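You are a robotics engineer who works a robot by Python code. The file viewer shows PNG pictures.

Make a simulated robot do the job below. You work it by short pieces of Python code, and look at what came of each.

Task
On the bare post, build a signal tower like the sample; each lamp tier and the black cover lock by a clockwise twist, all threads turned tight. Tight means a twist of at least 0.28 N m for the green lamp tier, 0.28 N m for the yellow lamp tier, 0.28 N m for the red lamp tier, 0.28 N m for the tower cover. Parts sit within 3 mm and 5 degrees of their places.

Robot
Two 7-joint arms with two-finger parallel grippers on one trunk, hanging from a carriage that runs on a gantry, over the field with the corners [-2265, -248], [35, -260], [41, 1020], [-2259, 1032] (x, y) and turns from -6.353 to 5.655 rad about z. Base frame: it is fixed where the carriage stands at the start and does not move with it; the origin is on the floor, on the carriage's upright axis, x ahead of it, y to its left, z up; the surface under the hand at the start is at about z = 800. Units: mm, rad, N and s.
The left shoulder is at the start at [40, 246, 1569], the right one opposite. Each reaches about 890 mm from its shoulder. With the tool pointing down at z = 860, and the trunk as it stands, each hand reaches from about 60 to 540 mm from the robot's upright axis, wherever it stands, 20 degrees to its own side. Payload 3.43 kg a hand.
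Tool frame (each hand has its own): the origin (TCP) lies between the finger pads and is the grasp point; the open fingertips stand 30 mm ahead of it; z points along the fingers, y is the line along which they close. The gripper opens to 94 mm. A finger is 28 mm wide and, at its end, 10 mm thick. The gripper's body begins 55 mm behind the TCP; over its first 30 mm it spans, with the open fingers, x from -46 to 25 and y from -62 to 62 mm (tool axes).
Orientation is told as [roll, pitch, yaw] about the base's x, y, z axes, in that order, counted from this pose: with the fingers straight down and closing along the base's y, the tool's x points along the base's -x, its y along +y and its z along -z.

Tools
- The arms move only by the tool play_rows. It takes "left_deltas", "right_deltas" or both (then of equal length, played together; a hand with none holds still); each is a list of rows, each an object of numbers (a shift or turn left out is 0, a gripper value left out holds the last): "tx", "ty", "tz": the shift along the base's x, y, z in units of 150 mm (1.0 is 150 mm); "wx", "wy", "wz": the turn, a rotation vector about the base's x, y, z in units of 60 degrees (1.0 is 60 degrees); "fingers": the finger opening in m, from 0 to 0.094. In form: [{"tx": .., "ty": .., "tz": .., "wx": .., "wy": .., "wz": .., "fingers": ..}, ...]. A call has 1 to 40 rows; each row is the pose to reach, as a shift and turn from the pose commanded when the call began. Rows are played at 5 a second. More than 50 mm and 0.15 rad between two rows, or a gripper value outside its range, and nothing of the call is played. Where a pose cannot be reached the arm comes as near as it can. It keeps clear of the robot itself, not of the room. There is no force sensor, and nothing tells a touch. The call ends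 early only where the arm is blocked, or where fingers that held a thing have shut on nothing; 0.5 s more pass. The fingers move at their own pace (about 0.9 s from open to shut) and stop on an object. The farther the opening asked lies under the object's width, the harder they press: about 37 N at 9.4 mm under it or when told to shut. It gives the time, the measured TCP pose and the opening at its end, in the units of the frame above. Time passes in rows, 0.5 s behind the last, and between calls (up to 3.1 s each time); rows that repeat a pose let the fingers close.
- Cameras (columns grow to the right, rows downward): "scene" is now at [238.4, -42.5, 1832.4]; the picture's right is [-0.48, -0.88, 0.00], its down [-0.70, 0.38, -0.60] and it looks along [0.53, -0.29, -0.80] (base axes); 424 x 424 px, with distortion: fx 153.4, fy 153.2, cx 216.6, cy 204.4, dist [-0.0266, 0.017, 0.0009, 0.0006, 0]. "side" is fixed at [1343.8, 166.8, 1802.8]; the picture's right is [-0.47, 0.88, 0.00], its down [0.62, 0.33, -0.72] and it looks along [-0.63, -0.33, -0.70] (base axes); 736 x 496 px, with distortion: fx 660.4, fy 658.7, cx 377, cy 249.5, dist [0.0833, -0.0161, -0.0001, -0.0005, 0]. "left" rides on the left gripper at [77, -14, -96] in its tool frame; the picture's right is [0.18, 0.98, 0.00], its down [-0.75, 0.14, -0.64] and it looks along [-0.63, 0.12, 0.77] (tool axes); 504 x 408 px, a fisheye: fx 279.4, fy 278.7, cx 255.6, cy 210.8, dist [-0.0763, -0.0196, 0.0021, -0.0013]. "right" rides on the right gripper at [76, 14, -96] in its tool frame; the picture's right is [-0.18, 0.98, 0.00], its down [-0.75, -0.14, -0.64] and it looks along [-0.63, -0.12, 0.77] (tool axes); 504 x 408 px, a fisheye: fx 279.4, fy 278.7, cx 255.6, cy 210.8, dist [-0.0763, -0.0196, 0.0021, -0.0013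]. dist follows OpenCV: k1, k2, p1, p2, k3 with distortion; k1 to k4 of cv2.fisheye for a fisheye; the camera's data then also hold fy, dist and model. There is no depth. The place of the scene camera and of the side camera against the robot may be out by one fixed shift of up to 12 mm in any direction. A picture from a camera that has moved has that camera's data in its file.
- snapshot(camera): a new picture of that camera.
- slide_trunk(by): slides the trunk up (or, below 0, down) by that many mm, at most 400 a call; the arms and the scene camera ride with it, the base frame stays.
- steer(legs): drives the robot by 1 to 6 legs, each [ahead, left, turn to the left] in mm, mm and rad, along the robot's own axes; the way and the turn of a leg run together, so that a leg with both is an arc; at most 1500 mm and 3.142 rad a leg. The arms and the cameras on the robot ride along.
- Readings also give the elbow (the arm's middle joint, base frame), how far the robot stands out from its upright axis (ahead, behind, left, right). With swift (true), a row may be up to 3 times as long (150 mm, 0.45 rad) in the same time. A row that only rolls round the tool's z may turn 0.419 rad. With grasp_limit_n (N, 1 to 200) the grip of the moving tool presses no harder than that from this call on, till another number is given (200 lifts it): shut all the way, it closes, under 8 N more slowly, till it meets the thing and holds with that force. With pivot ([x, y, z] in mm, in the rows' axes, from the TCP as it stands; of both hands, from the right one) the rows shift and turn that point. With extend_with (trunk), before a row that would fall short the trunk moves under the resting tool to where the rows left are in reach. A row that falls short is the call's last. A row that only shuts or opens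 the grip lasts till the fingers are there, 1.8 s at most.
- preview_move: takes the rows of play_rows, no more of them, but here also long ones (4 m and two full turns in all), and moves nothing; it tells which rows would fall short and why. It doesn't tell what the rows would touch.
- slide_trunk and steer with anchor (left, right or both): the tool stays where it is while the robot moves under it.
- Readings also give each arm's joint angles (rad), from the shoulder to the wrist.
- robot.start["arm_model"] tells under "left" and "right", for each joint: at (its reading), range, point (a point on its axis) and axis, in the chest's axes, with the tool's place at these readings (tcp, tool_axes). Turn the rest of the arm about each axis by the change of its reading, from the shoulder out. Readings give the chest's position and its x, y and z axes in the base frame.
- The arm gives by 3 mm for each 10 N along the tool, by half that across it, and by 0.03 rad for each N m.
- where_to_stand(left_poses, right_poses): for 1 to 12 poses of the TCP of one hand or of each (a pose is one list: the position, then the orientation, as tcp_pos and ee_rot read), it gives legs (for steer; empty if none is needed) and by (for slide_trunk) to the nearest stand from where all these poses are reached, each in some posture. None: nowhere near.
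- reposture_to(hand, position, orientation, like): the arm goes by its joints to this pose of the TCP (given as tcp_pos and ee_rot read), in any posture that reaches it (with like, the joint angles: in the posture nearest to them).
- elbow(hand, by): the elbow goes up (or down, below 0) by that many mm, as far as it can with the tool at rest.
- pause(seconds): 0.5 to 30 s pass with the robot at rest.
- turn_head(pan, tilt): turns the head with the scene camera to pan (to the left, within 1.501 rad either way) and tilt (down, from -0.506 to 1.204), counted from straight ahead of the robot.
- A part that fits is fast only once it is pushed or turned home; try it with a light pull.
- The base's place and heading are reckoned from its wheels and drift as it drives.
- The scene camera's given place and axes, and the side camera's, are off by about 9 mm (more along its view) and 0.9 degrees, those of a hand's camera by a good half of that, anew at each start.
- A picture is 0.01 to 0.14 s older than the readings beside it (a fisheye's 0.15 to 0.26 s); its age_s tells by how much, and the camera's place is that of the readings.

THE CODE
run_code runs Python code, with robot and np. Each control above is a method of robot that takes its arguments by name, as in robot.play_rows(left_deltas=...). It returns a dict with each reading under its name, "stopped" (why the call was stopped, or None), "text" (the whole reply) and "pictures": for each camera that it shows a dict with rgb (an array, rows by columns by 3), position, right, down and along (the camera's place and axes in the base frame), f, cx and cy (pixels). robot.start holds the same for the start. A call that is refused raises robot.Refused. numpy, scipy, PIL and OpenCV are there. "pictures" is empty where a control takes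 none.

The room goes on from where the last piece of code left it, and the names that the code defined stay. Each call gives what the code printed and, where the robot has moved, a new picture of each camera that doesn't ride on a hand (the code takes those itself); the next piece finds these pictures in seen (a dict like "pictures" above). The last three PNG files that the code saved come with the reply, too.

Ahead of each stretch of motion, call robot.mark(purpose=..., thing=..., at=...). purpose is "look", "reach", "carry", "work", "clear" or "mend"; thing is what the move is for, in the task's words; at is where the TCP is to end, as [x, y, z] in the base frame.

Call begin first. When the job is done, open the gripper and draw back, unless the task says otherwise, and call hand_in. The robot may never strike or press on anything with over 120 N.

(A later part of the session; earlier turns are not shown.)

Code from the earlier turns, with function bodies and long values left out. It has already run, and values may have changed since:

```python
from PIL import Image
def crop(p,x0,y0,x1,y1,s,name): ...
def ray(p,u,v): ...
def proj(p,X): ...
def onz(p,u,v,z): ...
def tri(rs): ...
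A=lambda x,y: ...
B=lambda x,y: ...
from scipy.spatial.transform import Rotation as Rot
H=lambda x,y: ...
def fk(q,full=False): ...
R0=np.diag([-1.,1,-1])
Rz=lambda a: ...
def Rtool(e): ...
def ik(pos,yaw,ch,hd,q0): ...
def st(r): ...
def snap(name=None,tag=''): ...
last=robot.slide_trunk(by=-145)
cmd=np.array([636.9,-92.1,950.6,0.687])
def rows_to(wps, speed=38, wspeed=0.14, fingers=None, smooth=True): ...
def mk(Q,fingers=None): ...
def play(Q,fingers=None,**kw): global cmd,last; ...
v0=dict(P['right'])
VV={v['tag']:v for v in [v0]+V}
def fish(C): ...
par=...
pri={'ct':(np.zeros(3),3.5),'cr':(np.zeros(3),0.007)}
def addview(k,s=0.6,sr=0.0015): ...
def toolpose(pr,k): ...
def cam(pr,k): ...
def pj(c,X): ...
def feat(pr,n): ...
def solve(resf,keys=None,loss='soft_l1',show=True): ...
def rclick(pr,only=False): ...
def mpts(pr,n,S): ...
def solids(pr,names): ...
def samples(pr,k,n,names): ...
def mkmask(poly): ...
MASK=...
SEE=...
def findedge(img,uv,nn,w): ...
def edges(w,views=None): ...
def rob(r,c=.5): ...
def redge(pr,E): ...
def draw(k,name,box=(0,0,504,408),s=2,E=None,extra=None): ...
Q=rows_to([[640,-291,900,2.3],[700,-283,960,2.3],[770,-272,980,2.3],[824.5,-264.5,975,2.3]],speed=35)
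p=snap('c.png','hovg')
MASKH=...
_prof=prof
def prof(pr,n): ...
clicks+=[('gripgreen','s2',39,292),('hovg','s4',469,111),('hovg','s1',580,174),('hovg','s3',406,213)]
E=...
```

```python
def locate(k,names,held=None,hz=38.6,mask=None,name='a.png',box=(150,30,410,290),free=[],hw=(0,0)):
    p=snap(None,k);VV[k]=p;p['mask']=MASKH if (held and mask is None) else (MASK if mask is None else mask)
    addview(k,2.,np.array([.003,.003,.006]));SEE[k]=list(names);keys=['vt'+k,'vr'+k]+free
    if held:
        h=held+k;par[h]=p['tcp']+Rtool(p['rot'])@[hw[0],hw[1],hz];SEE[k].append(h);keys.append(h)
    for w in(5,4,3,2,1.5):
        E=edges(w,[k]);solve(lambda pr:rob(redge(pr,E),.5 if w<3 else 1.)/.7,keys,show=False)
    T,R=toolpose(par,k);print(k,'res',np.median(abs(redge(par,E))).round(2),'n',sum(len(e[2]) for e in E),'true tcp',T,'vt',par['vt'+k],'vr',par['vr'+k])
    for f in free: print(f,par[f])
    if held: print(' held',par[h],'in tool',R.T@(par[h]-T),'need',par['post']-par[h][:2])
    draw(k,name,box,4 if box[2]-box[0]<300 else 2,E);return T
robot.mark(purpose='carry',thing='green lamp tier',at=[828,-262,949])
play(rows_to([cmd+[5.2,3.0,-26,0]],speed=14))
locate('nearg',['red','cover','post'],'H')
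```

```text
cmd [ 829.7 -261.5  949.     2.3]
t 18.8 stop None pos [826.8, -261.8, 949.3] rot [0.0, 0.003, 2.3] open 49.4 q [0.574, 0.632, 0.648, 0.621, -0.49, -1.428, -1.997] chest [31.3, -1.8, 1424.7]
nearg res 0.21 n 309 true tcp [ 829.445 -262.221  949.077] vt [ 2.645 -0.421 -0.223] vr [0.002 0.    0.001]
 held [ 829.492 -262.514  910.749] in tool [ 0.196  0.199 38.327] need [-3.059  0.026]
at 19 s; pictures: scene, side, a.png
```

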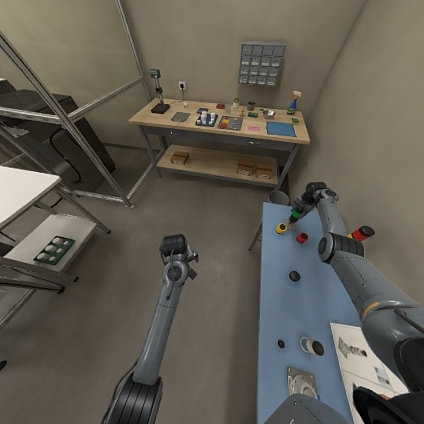

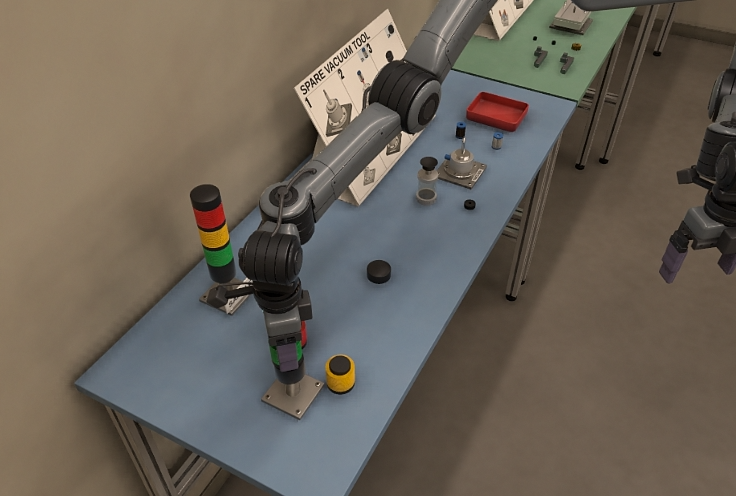

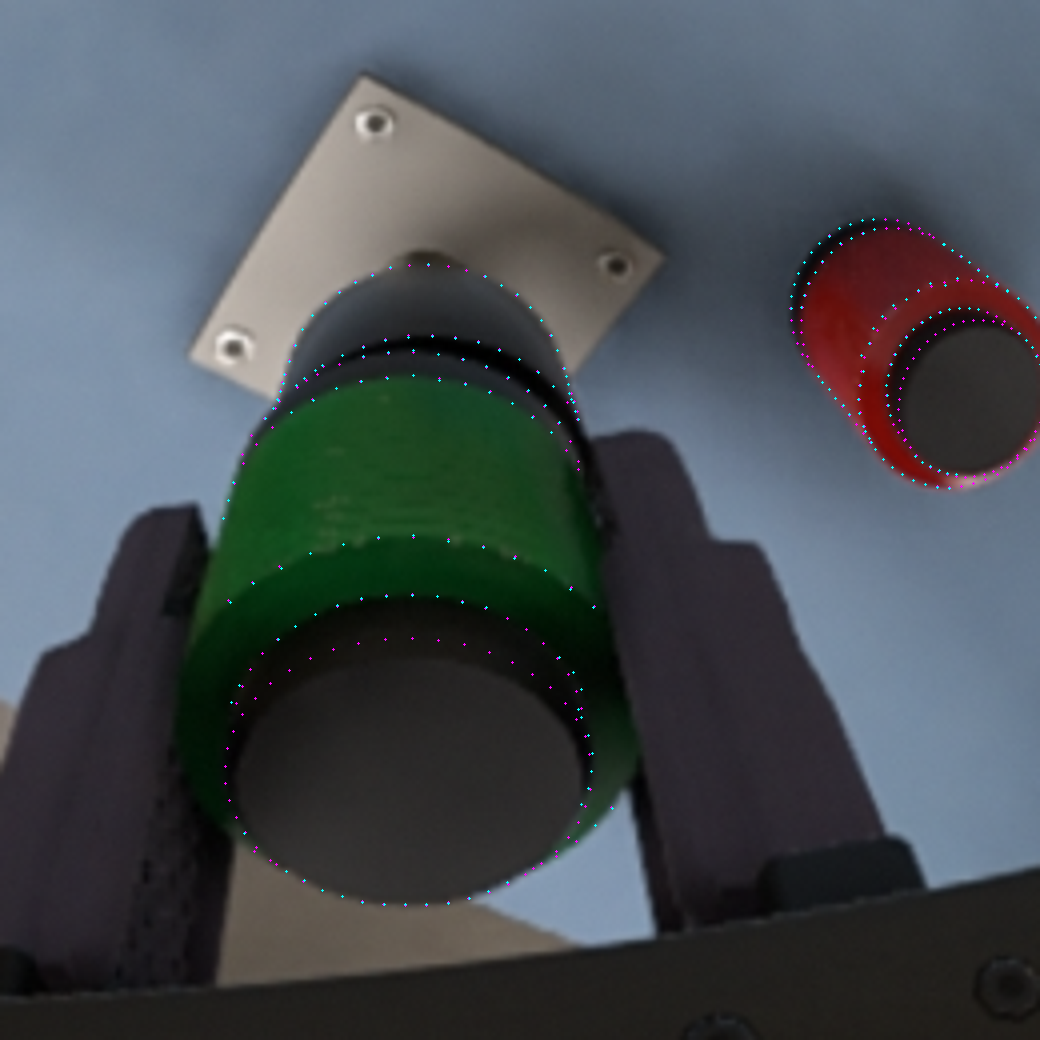

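```python
locate('nearg2',['red','cover','post'],'H')
s=robot.snapshot(camera='side');crop(s['pictures']['side'],250,320,340,420,8,'b.png')
```

```text
nearg2 res 0.04 n 310 true tcp [ 829.429 -262.25   949.039] vt [ 2.629 -0.45  -0.261] vr [0.002 0.    0.001]
 held [ 829.501 -262.565  910.741] in tool [ 0.24   0.202 38.298] need [-3.069  0.077]
at 19 s; pictures: a.png, b.png
```

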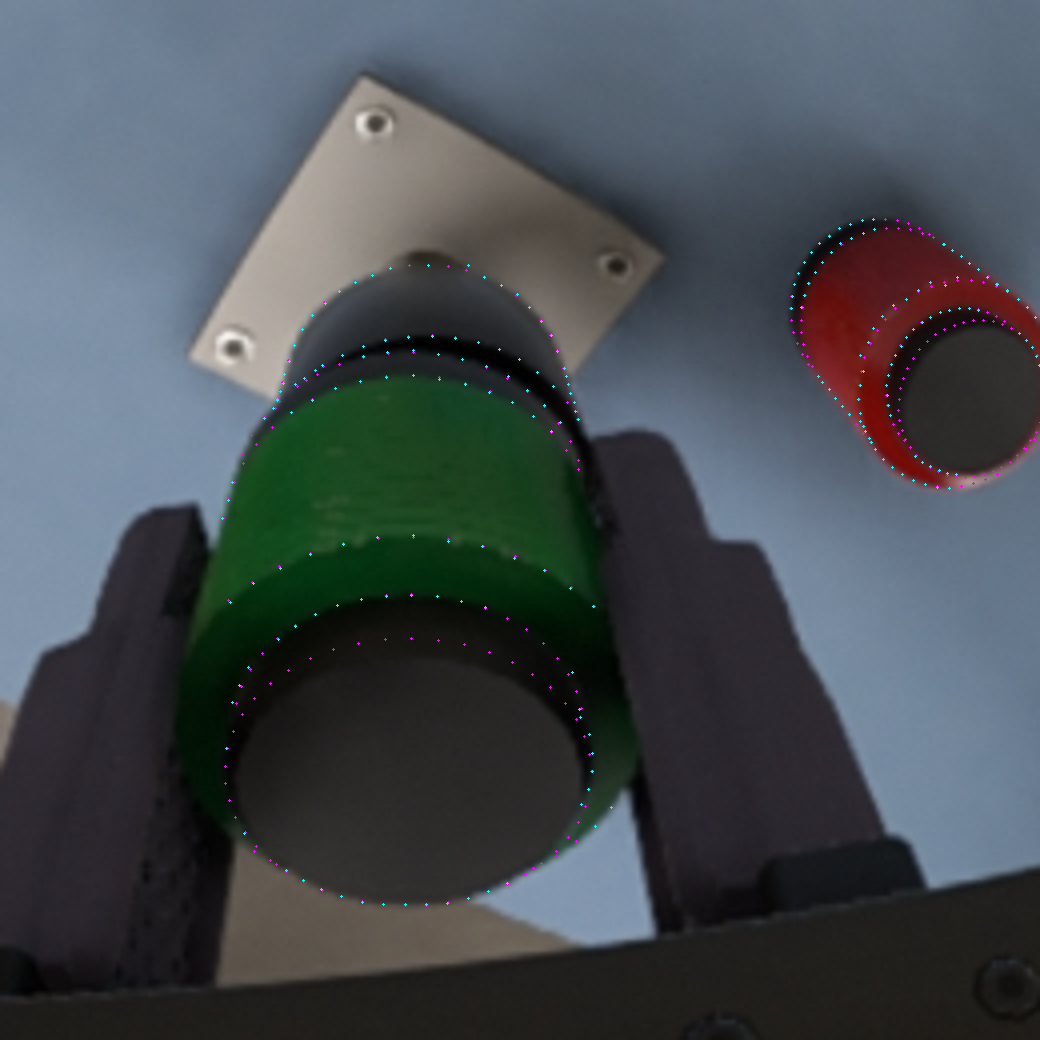

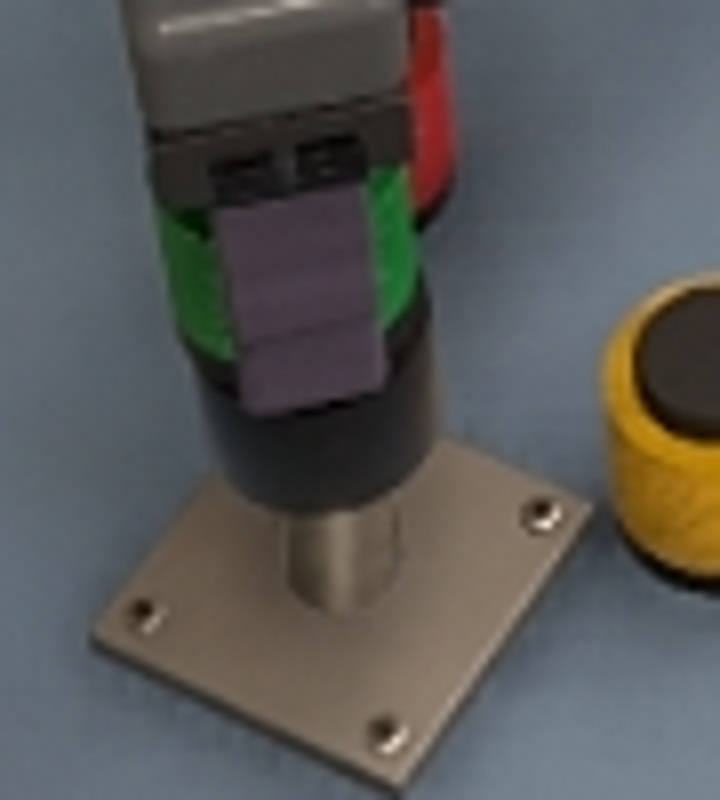

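```python
robot.mark(purpose='carry',thing='green lamp tier',at=[826.4,-262.5,938])
c=cmd.copy()
play([c+[-2.0,0,-.7,0],c+[-2.9,0,-1.8,0],c+[-2.9,0,-4,0],c+[-2.9,0,-7,0],c+[-2.9,0,-10,0],c+[-2.9,0,-12,0]])
locate('setg',['red','cover','post'],'H')
```

```text
cmd [ 826.8 -261.5  937.     2.3]
t 20.5 stop None pos [825.2, -262.7, 942.3] rot [0.004, 0.001, 2.3] open 49.5 q [0.574, 0.635, 0.637, 0.597, -0.483, -1.405, -2.0] chest [30.9, -1.9, 1424.8]
setg res 0.17 n 311 true tcp [ 826.768 -262.424  941.236] vt [ 1.568  0.276 -1.064] vr [-0.001 -0.     0.002]
 held [ 826.523 -262.522  902.895] in tool [-0.155  0.077 38.341] need [-0.091  0.034]
at 20 s; pictures: scene, side, a.png
```

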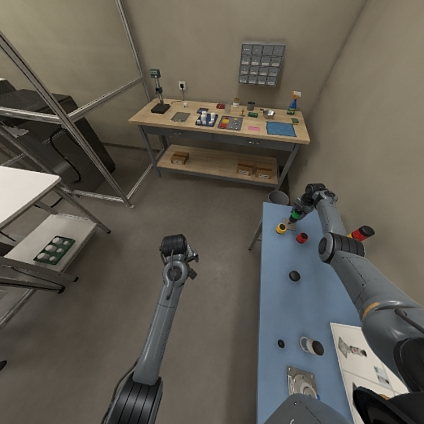

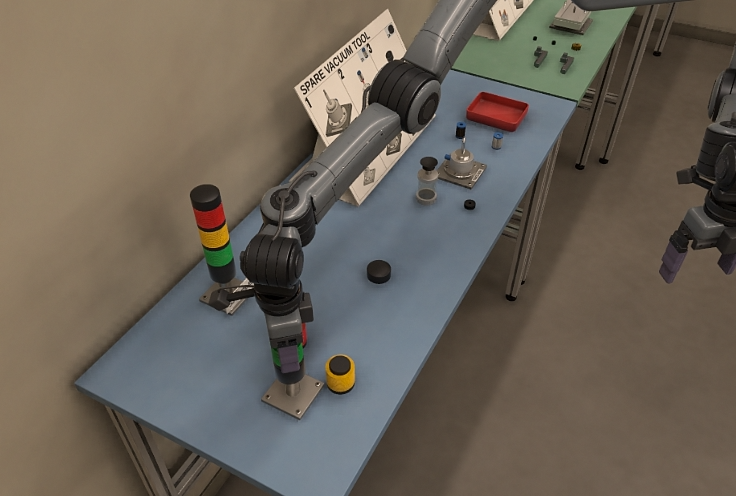

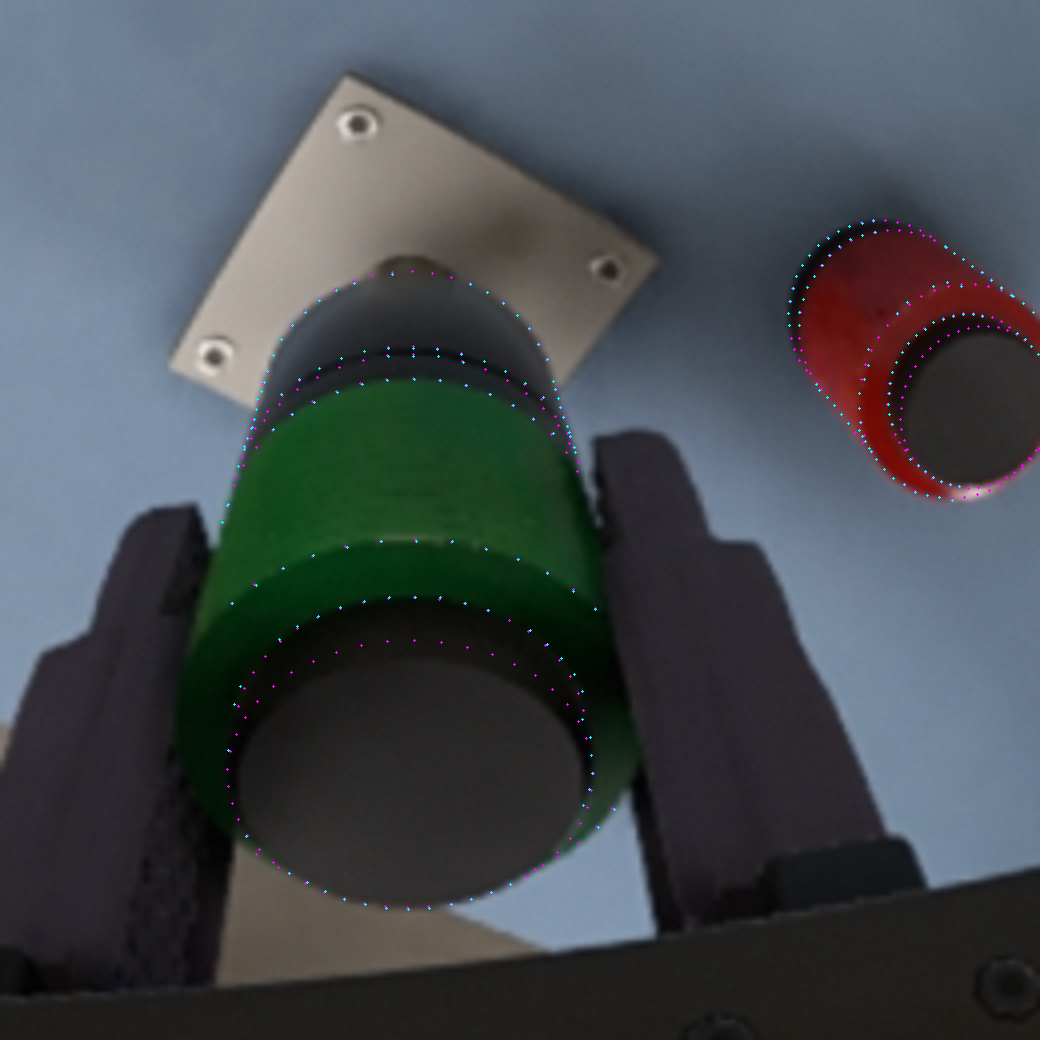

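```python
def twist(a,dz=0,step=.14,**kw):
    n=int(np.ceil(abs(a)/step));c=cmd.copy()
    r=play([c+np.array([0,0,dz,-a])*(i+1)/n for i in range(n)],**kw)
    lag=(r['right_ee_rot'][2]-cmd[3]+np.pi)%(2*np.pi)-np.pi;print('LAG',round(lag,4));return lag
robot.mark(purpose='work',thing='green lamp tier',at=[826.4,-262.5,938])
twist(0.7,dz=0.5)
locate('tg1',['red','cover','post'],'H')
```

```text
cmd [ 826.8 -261.5  937.5    1.6]
t 21.7 stop None pos [825.6, -262.3, 942.6] rot [0.005, 0.0, 1.607] open 49.5 q [0.567, 0.565, 0.675, 0.675, -0.133, -1.457, -1.639] chest [30.9, -2.1, 1424.3]
LAG 0.007
tg1 res 0.24 n 145 true tcp [ 826.695 -262.902  940.627] vt [ 1.095 -0.602 -1.973] vr [-0.003 -0.001  0.012]
 held [ 826.405 -262.566  902.521] in tool [-0.456  0.131 38.105] need [0.027 0.077]
at 22 s; pictures: scene, side, a.png
```

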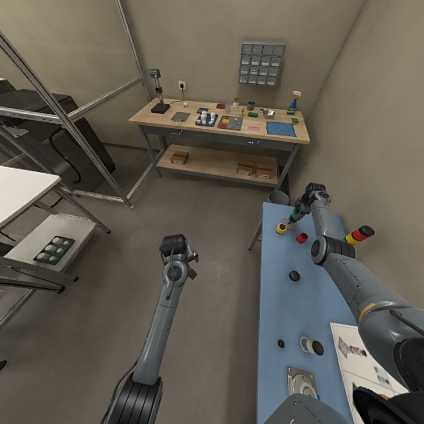

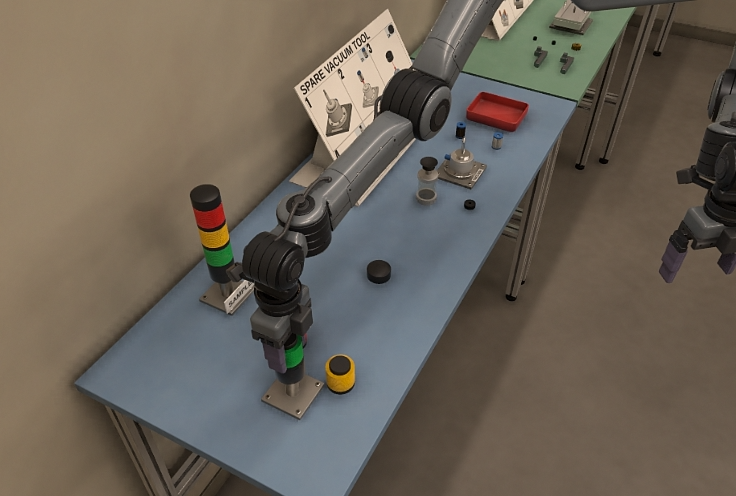

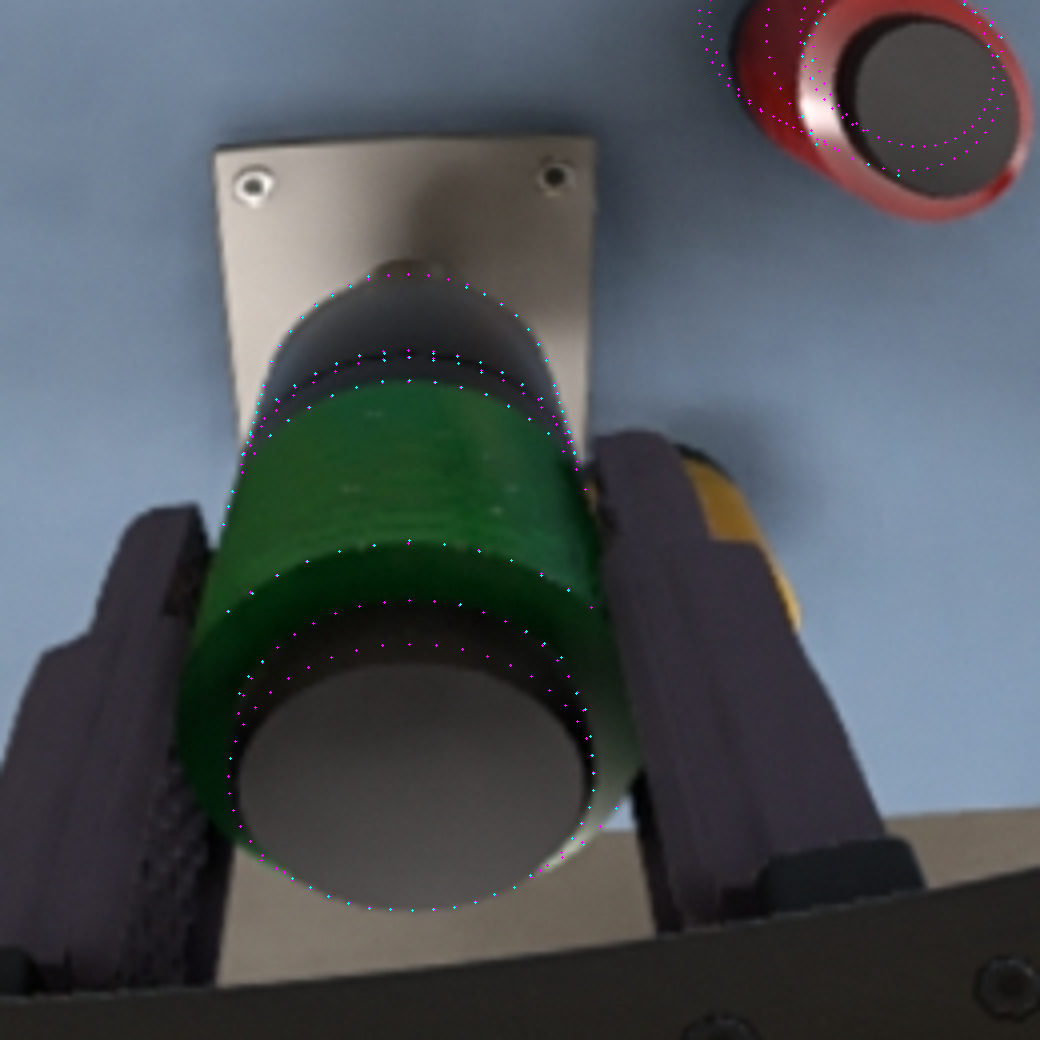

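```python
locate('tg1',['red','cover','post'],'H');print(VV['tg1']['tcp'],VV['tg1']['rot'])
print(last['text'])
def strip(ks,name='b.png',box=(190,100,320,200),gain=2.2):
    ims=[np.clip(np.array(Image.fromarray(VV[k]['rgb']).crop(box).resize(((box[2]-box[0])*5,(box[3]-box[1])*5),Image.BICUBIC)).astype(float)*gain,0,255).astype(np.uint8) for k in ks]
    Image.fromarray(np.vstack(ims)).save(name)
strip(['setg','tg1'])
```

```text
tg1 res 0.23 n 139 true tcp [ 826.728 -263.083  941.402] vt [ 1.128 -0.783 -1.198] vr [-0.003  0.     0.005]
 held [ 826.478 -262.736  903.269] in tool [-0.454  0.039 38.133] need [-0.046  0.248]
[ 825.6 -262.3  942.6] [0.005 0.    1.607]
time_s: 21.7
left_tcp_pos: [399.4, 278.6, 1011.3]
left_ee_rot: [0.0, 0.001, 0.688]
left_opening: 93.9
left_joint angles: [0.356, -0.124, -0.677, 1.529, 0.4, -1.908, 0.297]
left_elbow: [54.1, 255.3, 1117.7]
right_tcp_pos: [825.6, -262.3, 942.6]
right_ee_rot: [0.005, 0.0, 1.607]
right_opening: 49.5
right_joint angles: [0.567, 0.565, 0.675, 0.675, -0.133, -1.457, -1.639]
right_elbow: [477.5, -210.3, 1205.5]
right joints allow a turn about the tool's z of: [5.411, -1.92]
trunk travel left (down, up): [-577.0, 204.0]
robot x, y, heading: [31.6, 1.3, 0.691]
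stands out: [510.0, 94.0, 310.0, 782.0]
chest position: [30.9, -2.1, 1424.3]
chest axes: [[0.7732, 0.6341, -0.0006], [-0.6341, 0.7732, 0.0001], [0.0005, 0.0003, 1.0]]
head pan, tilt: [-0.497, 0.923]
at 22 s; pictures: a.png, b.png
```

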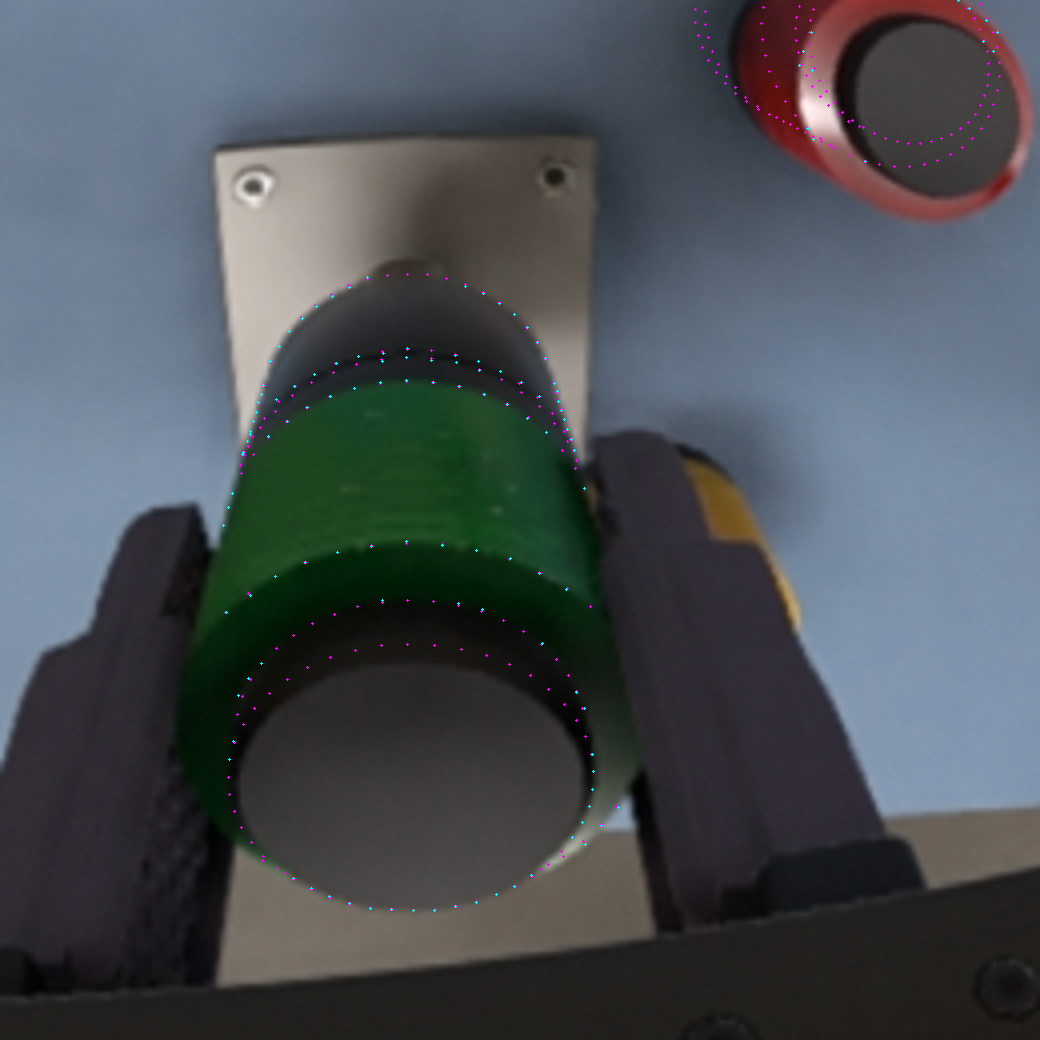

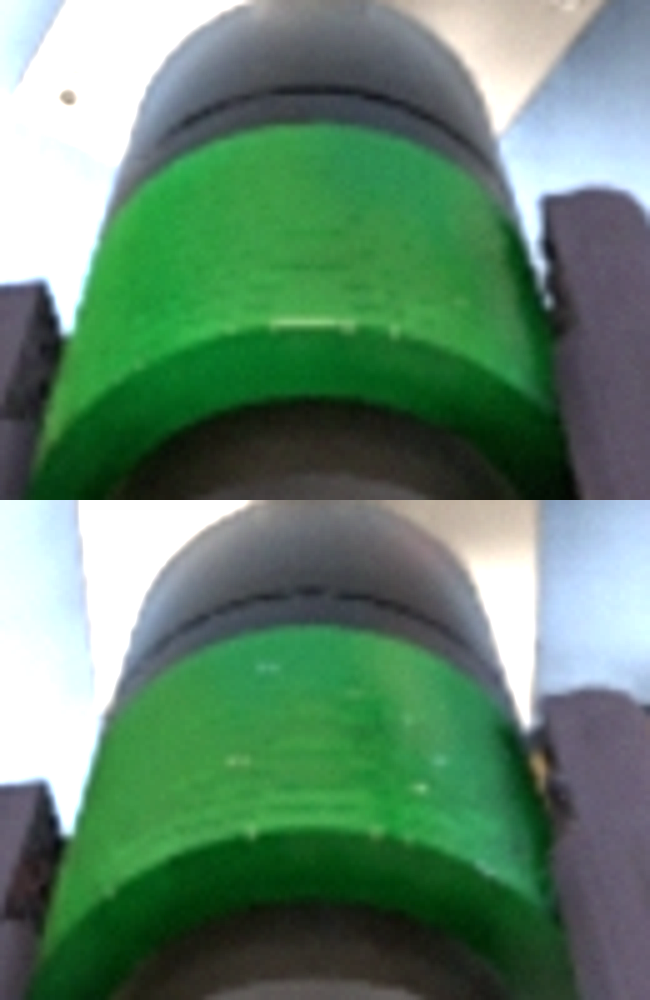

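```python
k='tg1';v=VV[k];print(v['position'],v['right'],v['along'],np.arctan2(v['right'][1],v['right'][0])-np.arctan2(v0['right'][1],v0['right'][0]))
obs={'s4':(150+253/4-.5,30+186/4-.5),'s1':(150+554/4-.5,30+177/4-.5)}
for n in obs: print(n,obs[n],pj(cam(par,k),par[n]))
pri['vr'+k]=(np.zeros(3),np.array([.003,.003,.2]))
solve(lambda pr:np.concatenate([(pj(cam(pr,k),pr[n])[0]-obs[n])/.4 for n in obs]),['vt'+k,'vr'+k])
print('red top',pj(cam(par,k),feat(par,'red')),(150+936/4,30+108/4))
T,RT=fk(last['right_joint angles']);Rw=np.array(last['chest axes']).T@RT;print(np.array(last['chest axes']).T@T+last['chest position'],Rot.from_matrix(Rw@R0).as_euler('xyz'))
SEE[k].append('yellow');draw(k,'a.png')
```

```text
[ 812.6 -339.1 1038. ] [-0.989  0.149  0.005] [ 0.091  0.634 -0.767] 1.607394498577724
s4 (212.75, 76.0) [[210.225  79.757]]
s1 (288.0, 73.75) [[284.138  70.013]]
vttg1 [ 0.712 -1.108 -1.787] +- [0.511 0.529 1.315]
vrtg1 [-0.    -0.     0.113] +- [0.003 0.003 0.008]
red top [[383.304  56.476]] (384.0, 57.0)
[ 823.498 -262.3    940.884] [0.006 0.001 1.607]
at 22 s; pictures: a.png
```

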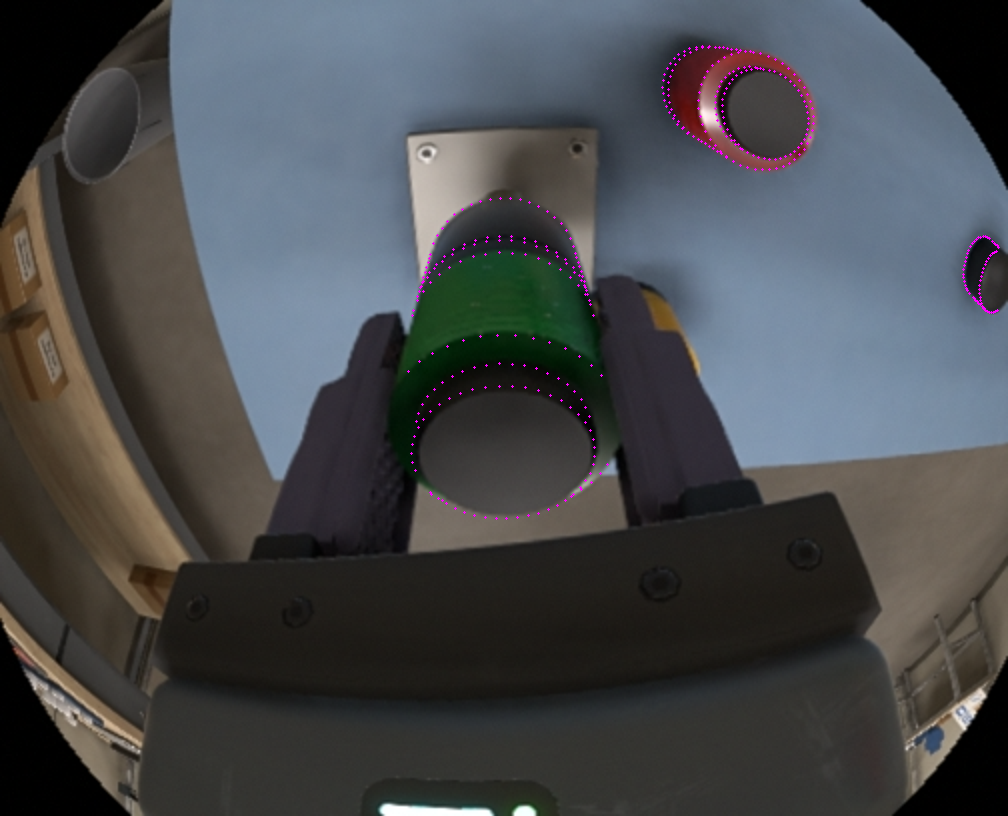

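```python
s=robot.snapshot(camera='right');print(s['text'][:300],s['pictures']['right']['age_s'])
last=robot.pause(seconds=0.5);st(last)
locate('tg1',['red','cover','post'],'H')
strip(['setg','tg1'])
```

```text
taken 0.236
t 22.2 stop None pos [825.6, -262.3, 942.6] rot [0.005, 0.0, 1.605] open 49.5 q [0.567, 0.565, 0.675, 0.675, -0.133, -1.457, -1.639] chest [30.9, -2.1, 1424.3]
tg1 res 0.2 n 242 true tcp [ 826.564 -263.002  940.083] vt [ 0.964 -0.702 -2.517] vr [-0.002 -0.002  0.001]
 held [ 826.297 -262.624  901.969] in tool [-0.47   0.126 38.114] need [0.135 0.136]
at 22 s; pictures: scene, side, a.png, b.png
```

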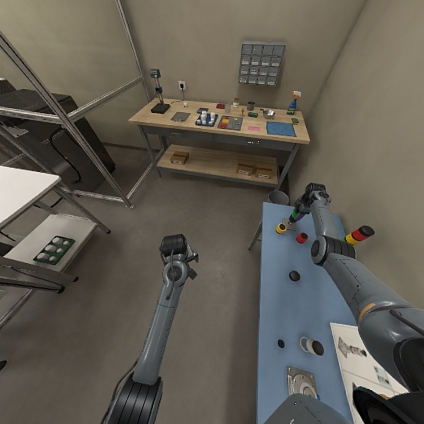

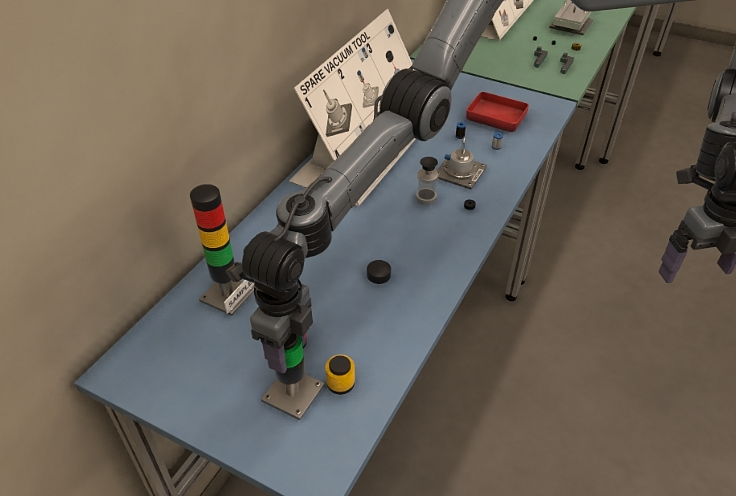

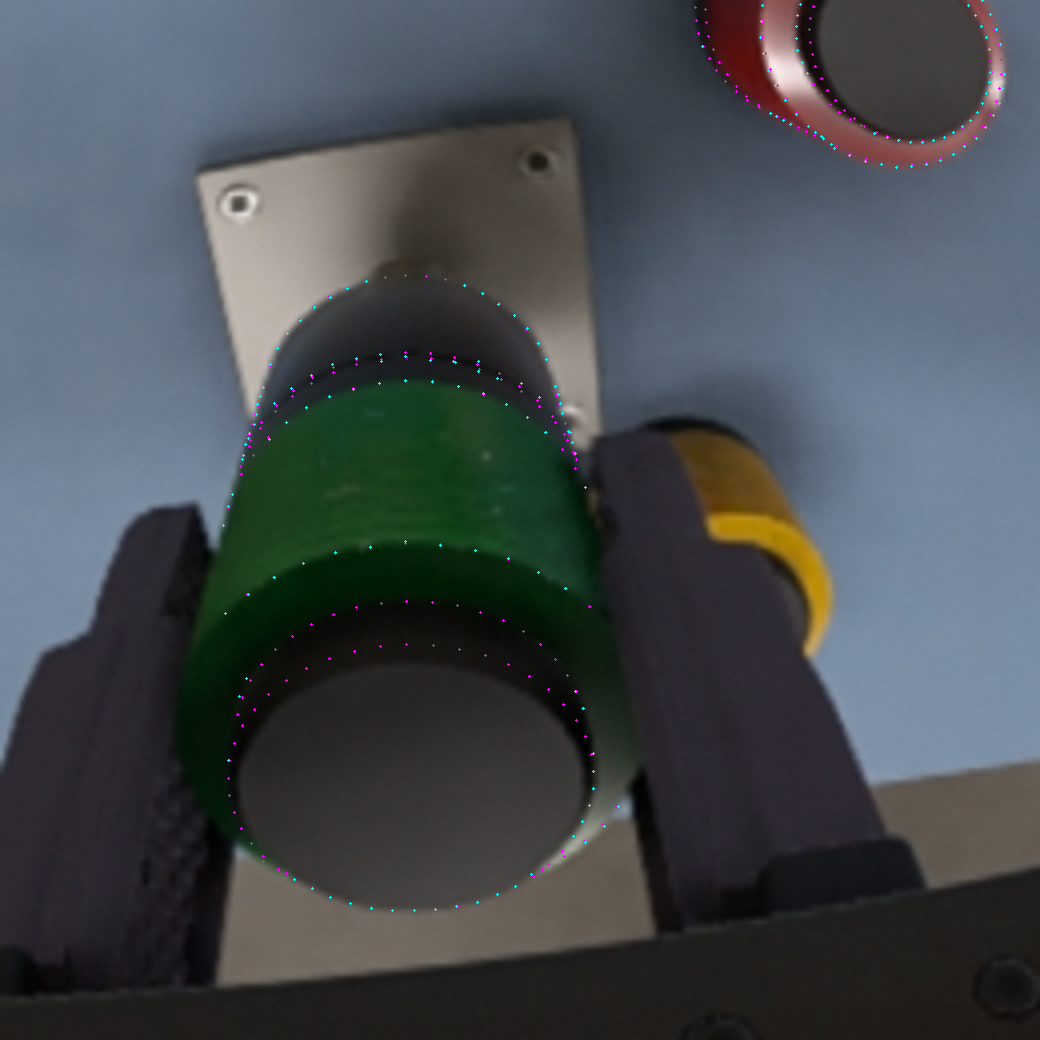

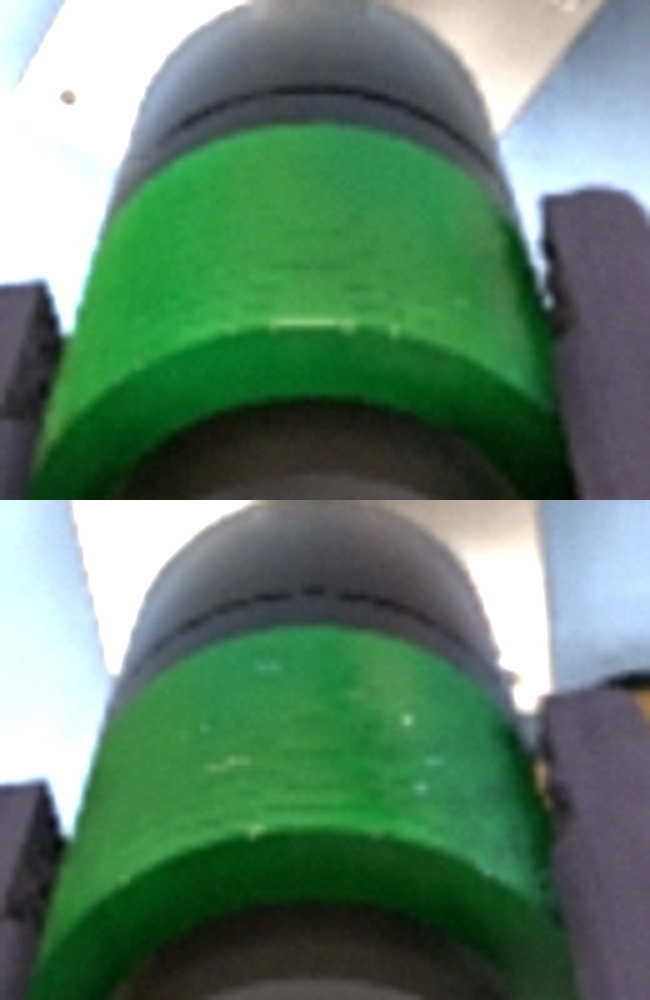

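```python
def rest():
    global last
    last=robot.pause(seconds=0.5)
    T,RT=fk(last['right_joint angles']);Rch=np.array(last['chest axes']).T
    print('rest',last['right_tcp_pos'],last['right_ee_rot'],last['right_opening'],'fk',Rch@T+last['chest position'],Rot.from_matrix(Rch@RT@R0).as_euler('xyz'))
robot.mark(purpose='work',thing='green lamp tier',at=[826.4,-262.5,938])
for i in range(2):
    if twist(0.7)>0.016: break
rest();locate('tg2',['red','yellow','post'],'H',box=(0,0,504,300))
strip(['tg1','tg2'])
```

```text
cmd [ 826.8 -261.5  937.5    0.9]
t 23.6 stop None pos [824.7, -262.7, 939.3] rot [0.005, 0.002, 0.911] open 49.5 q [0.604, 0.534, 0.67, 0.665, 0.188, -1.45, -1.243] chest [31.1, -2.7, 1424.8]
LAG 0.011
cmd [ 826.8 -261.5  937.5    0.2]
t 24.9 stop None pos [826.2, -262.0, 936.5] rot [0.0, 0.006, 0.218] open 50.2 q [0.705, 0.534, 0.67, 0.539, 0.524, -1.37, -0.871] chest [31.4, -2.6, 1424.5]
LAG 0.018
rest [826.2, -262.0, 936.5] [0.0, 0.006, 0.216] 49.4 fk [ 825.33  -262.346  939.058] [0.001 0.004 0.216]
tg2 res 0.25 n 240 true tcp [ 826.384 -262.396  936.258] vt [ 0.184 -0.396 -0.242] vr [-0.004  0.002  0.001]
 held [ 825.878 -262.406  900.829] in tool [ 0.189  0.215 35.432] need [ 0.554 -0.082]
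at 25 s; pictures: scene, side, a.png, b.png
```

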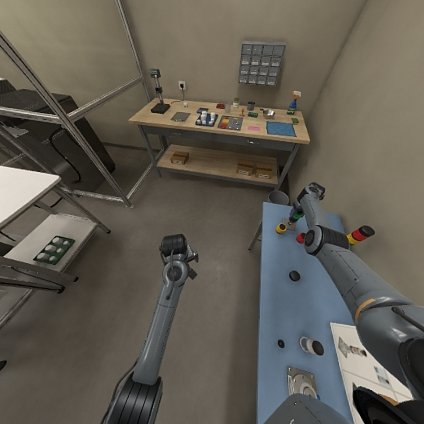

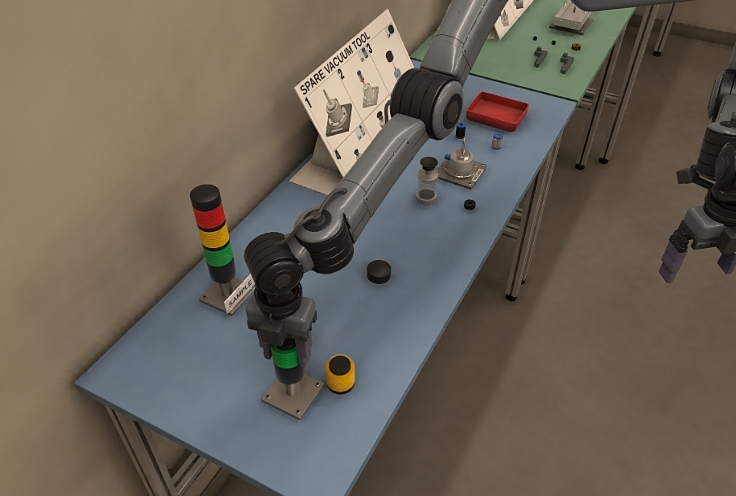

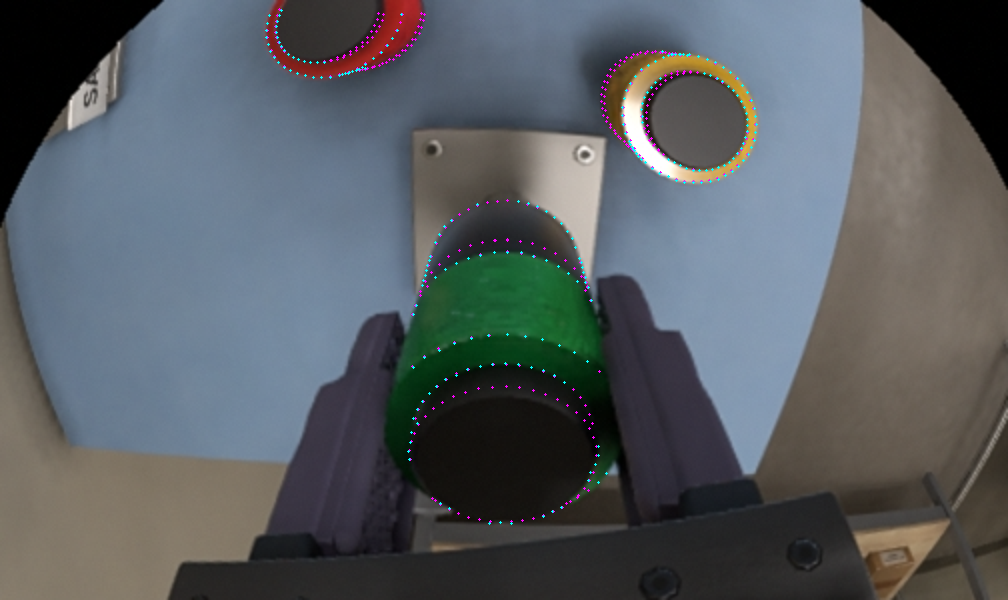

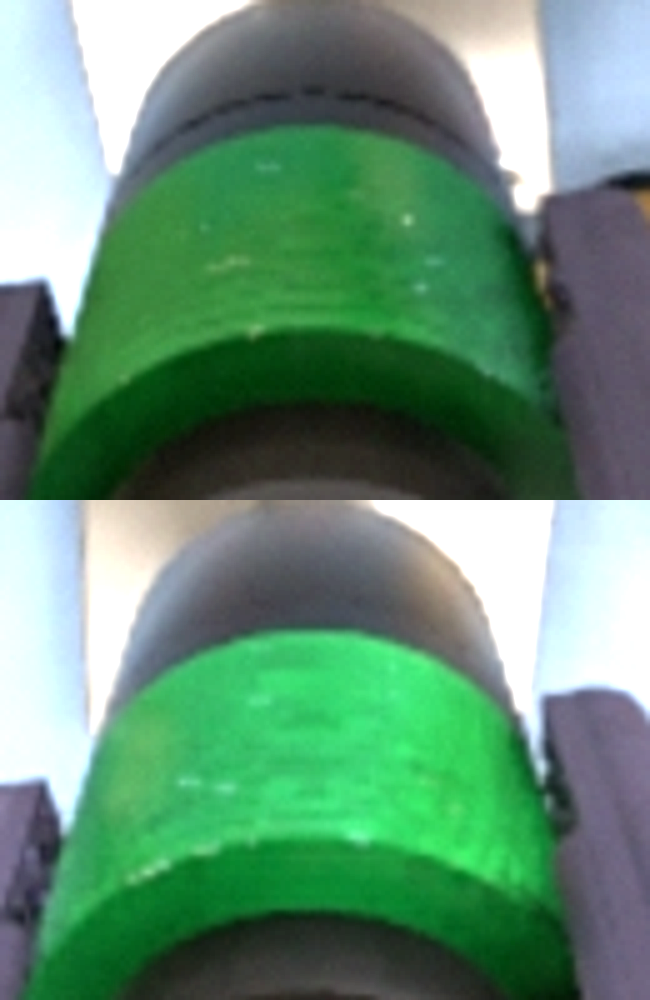

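```python
robot.mark(purpose='work',thing='green lamp tier',at=[826.4,-262.5,937])
twist(0.24,step=.06,fingers=0.0,grasp_limit_n=30)
rest();locate('tg3',['red','yellow','post'],'H',hz=35.5,box=(0,0,504,300))
```

```text
cmd [ 826.8  -261.5   937.5    -0.04]
t 26.5 stop None pos [825.9, -262.1, 936.3] rot [-0.001, 0.005, -0.004] open 49.2 q [0.737, 0.536, 0.684, 0.501, 0.604, -1.337, -0.731] chest [31.6, -2.6, 1424.5]
LAG 0.036
rest [825.8, -262.1, 936.3] [0.001, 0.006, -0.011] 49.2 fk [ 824.334 -263.214  938.392] [-0.001  0.004 -0.011]
tg3 res 0.24 n 281 true tcp [ 826.199 -262.533  935.933] vt [ 0.399 -0.433 -0.367] vr [-0.005  0.001  0.004]
 held [ 826.099 -262.36   900.523] in tool [-0.161  0.3   35.41 ] need [ 0.334 -0.128]
at 27 s; pictures: scene, side, a.png
```

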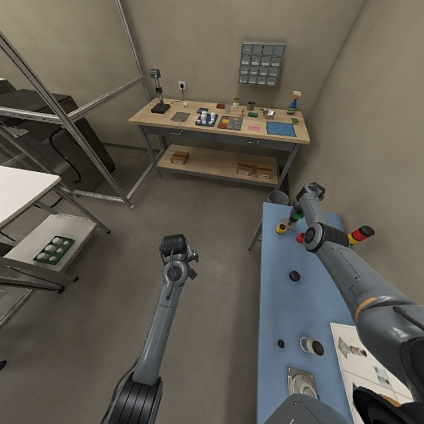

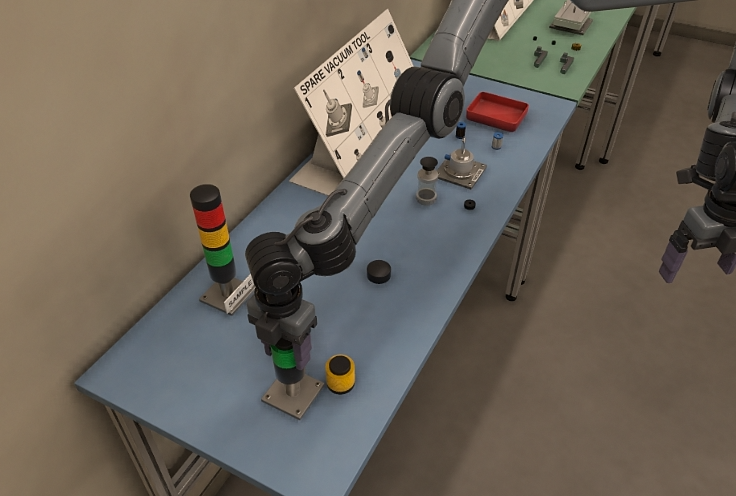

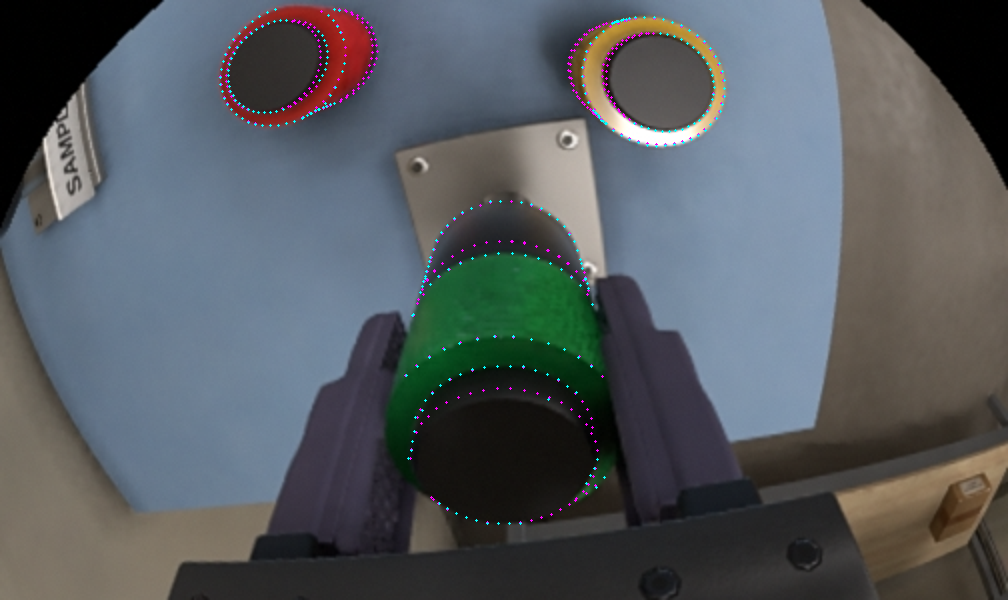

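```python
import os
print(sorted(os.listdir('.')))
s=robot.snapshot(camera='side');crop(s['pictures']['side'],230,220,370,420,5,'a.png')
```

```text
['.link', '.mark', '.new', '.shown', 'a.png', 'b.png', 'c.png', 'left.png', 'now.json', 'pics', 'printed.txt', 'right.png']
at 27 s; pictures: a.png
```

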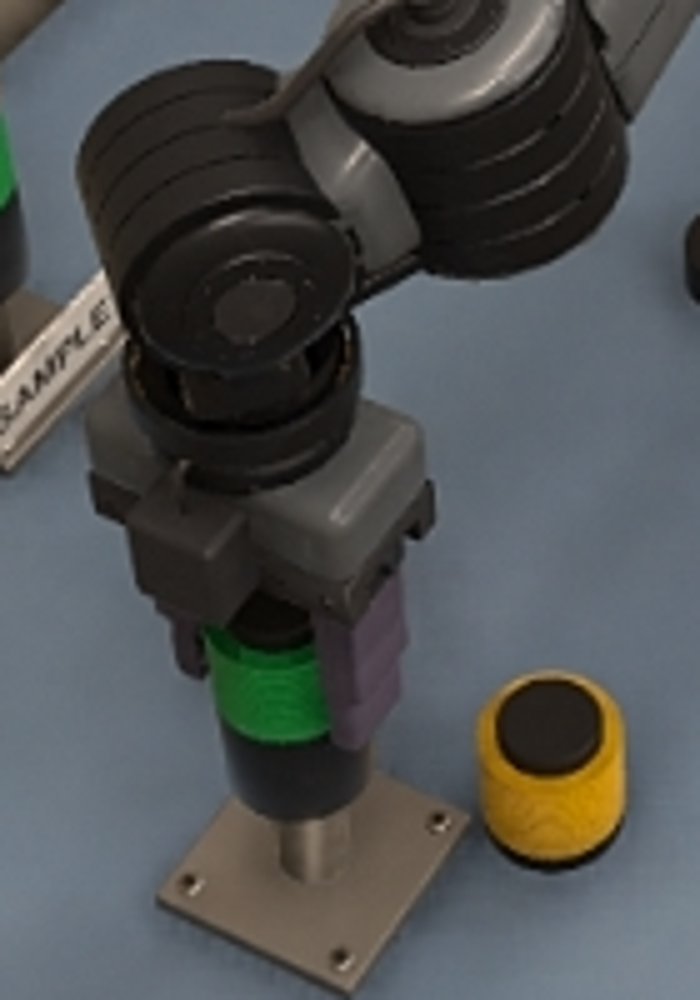

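```python
robot.mark(purpose='work',thing='green lamp tier',at=[826.4,-262.5,938])
play([cmd+[0,0,2,0.01],cmd+[0,0,3.5,0.02]])
rest();locate('pullg',['red','yellow','post'],'H',hz=35.5,box=(0,0,504,300))
```

```text
cmd [ 826.8  -261.5   941.     -0.02]
t 27.6 stop None pos [825.8, -262.1, 936.4] rot [0.001, 0.004, -0.011] open 49.2 q [0.737, 0.536, 0.684, 0.503, 0.607, -1.337, -0.73] chest [31.4, -2.3, 1424.3]
rest [825.8, -262.1, 936.4] [0.001, 0.004, -0.011] 49.2 fk [ 824.741 -262.939  938.772] [-0.001  0.002 -0.011]
pullg res 0.24 n 282 true tcp [ 826.135 -262.564  935.939] vt [ 0.335 -0.464 -0.461] vr [-0.004  0.003  0.002]
 held [ 825.991 -262.413  900.567] in tool [-0.084  0.273 35.371] need [ 0.441 -0.075]
at 28 s; pictures: scene, side, a.png
```

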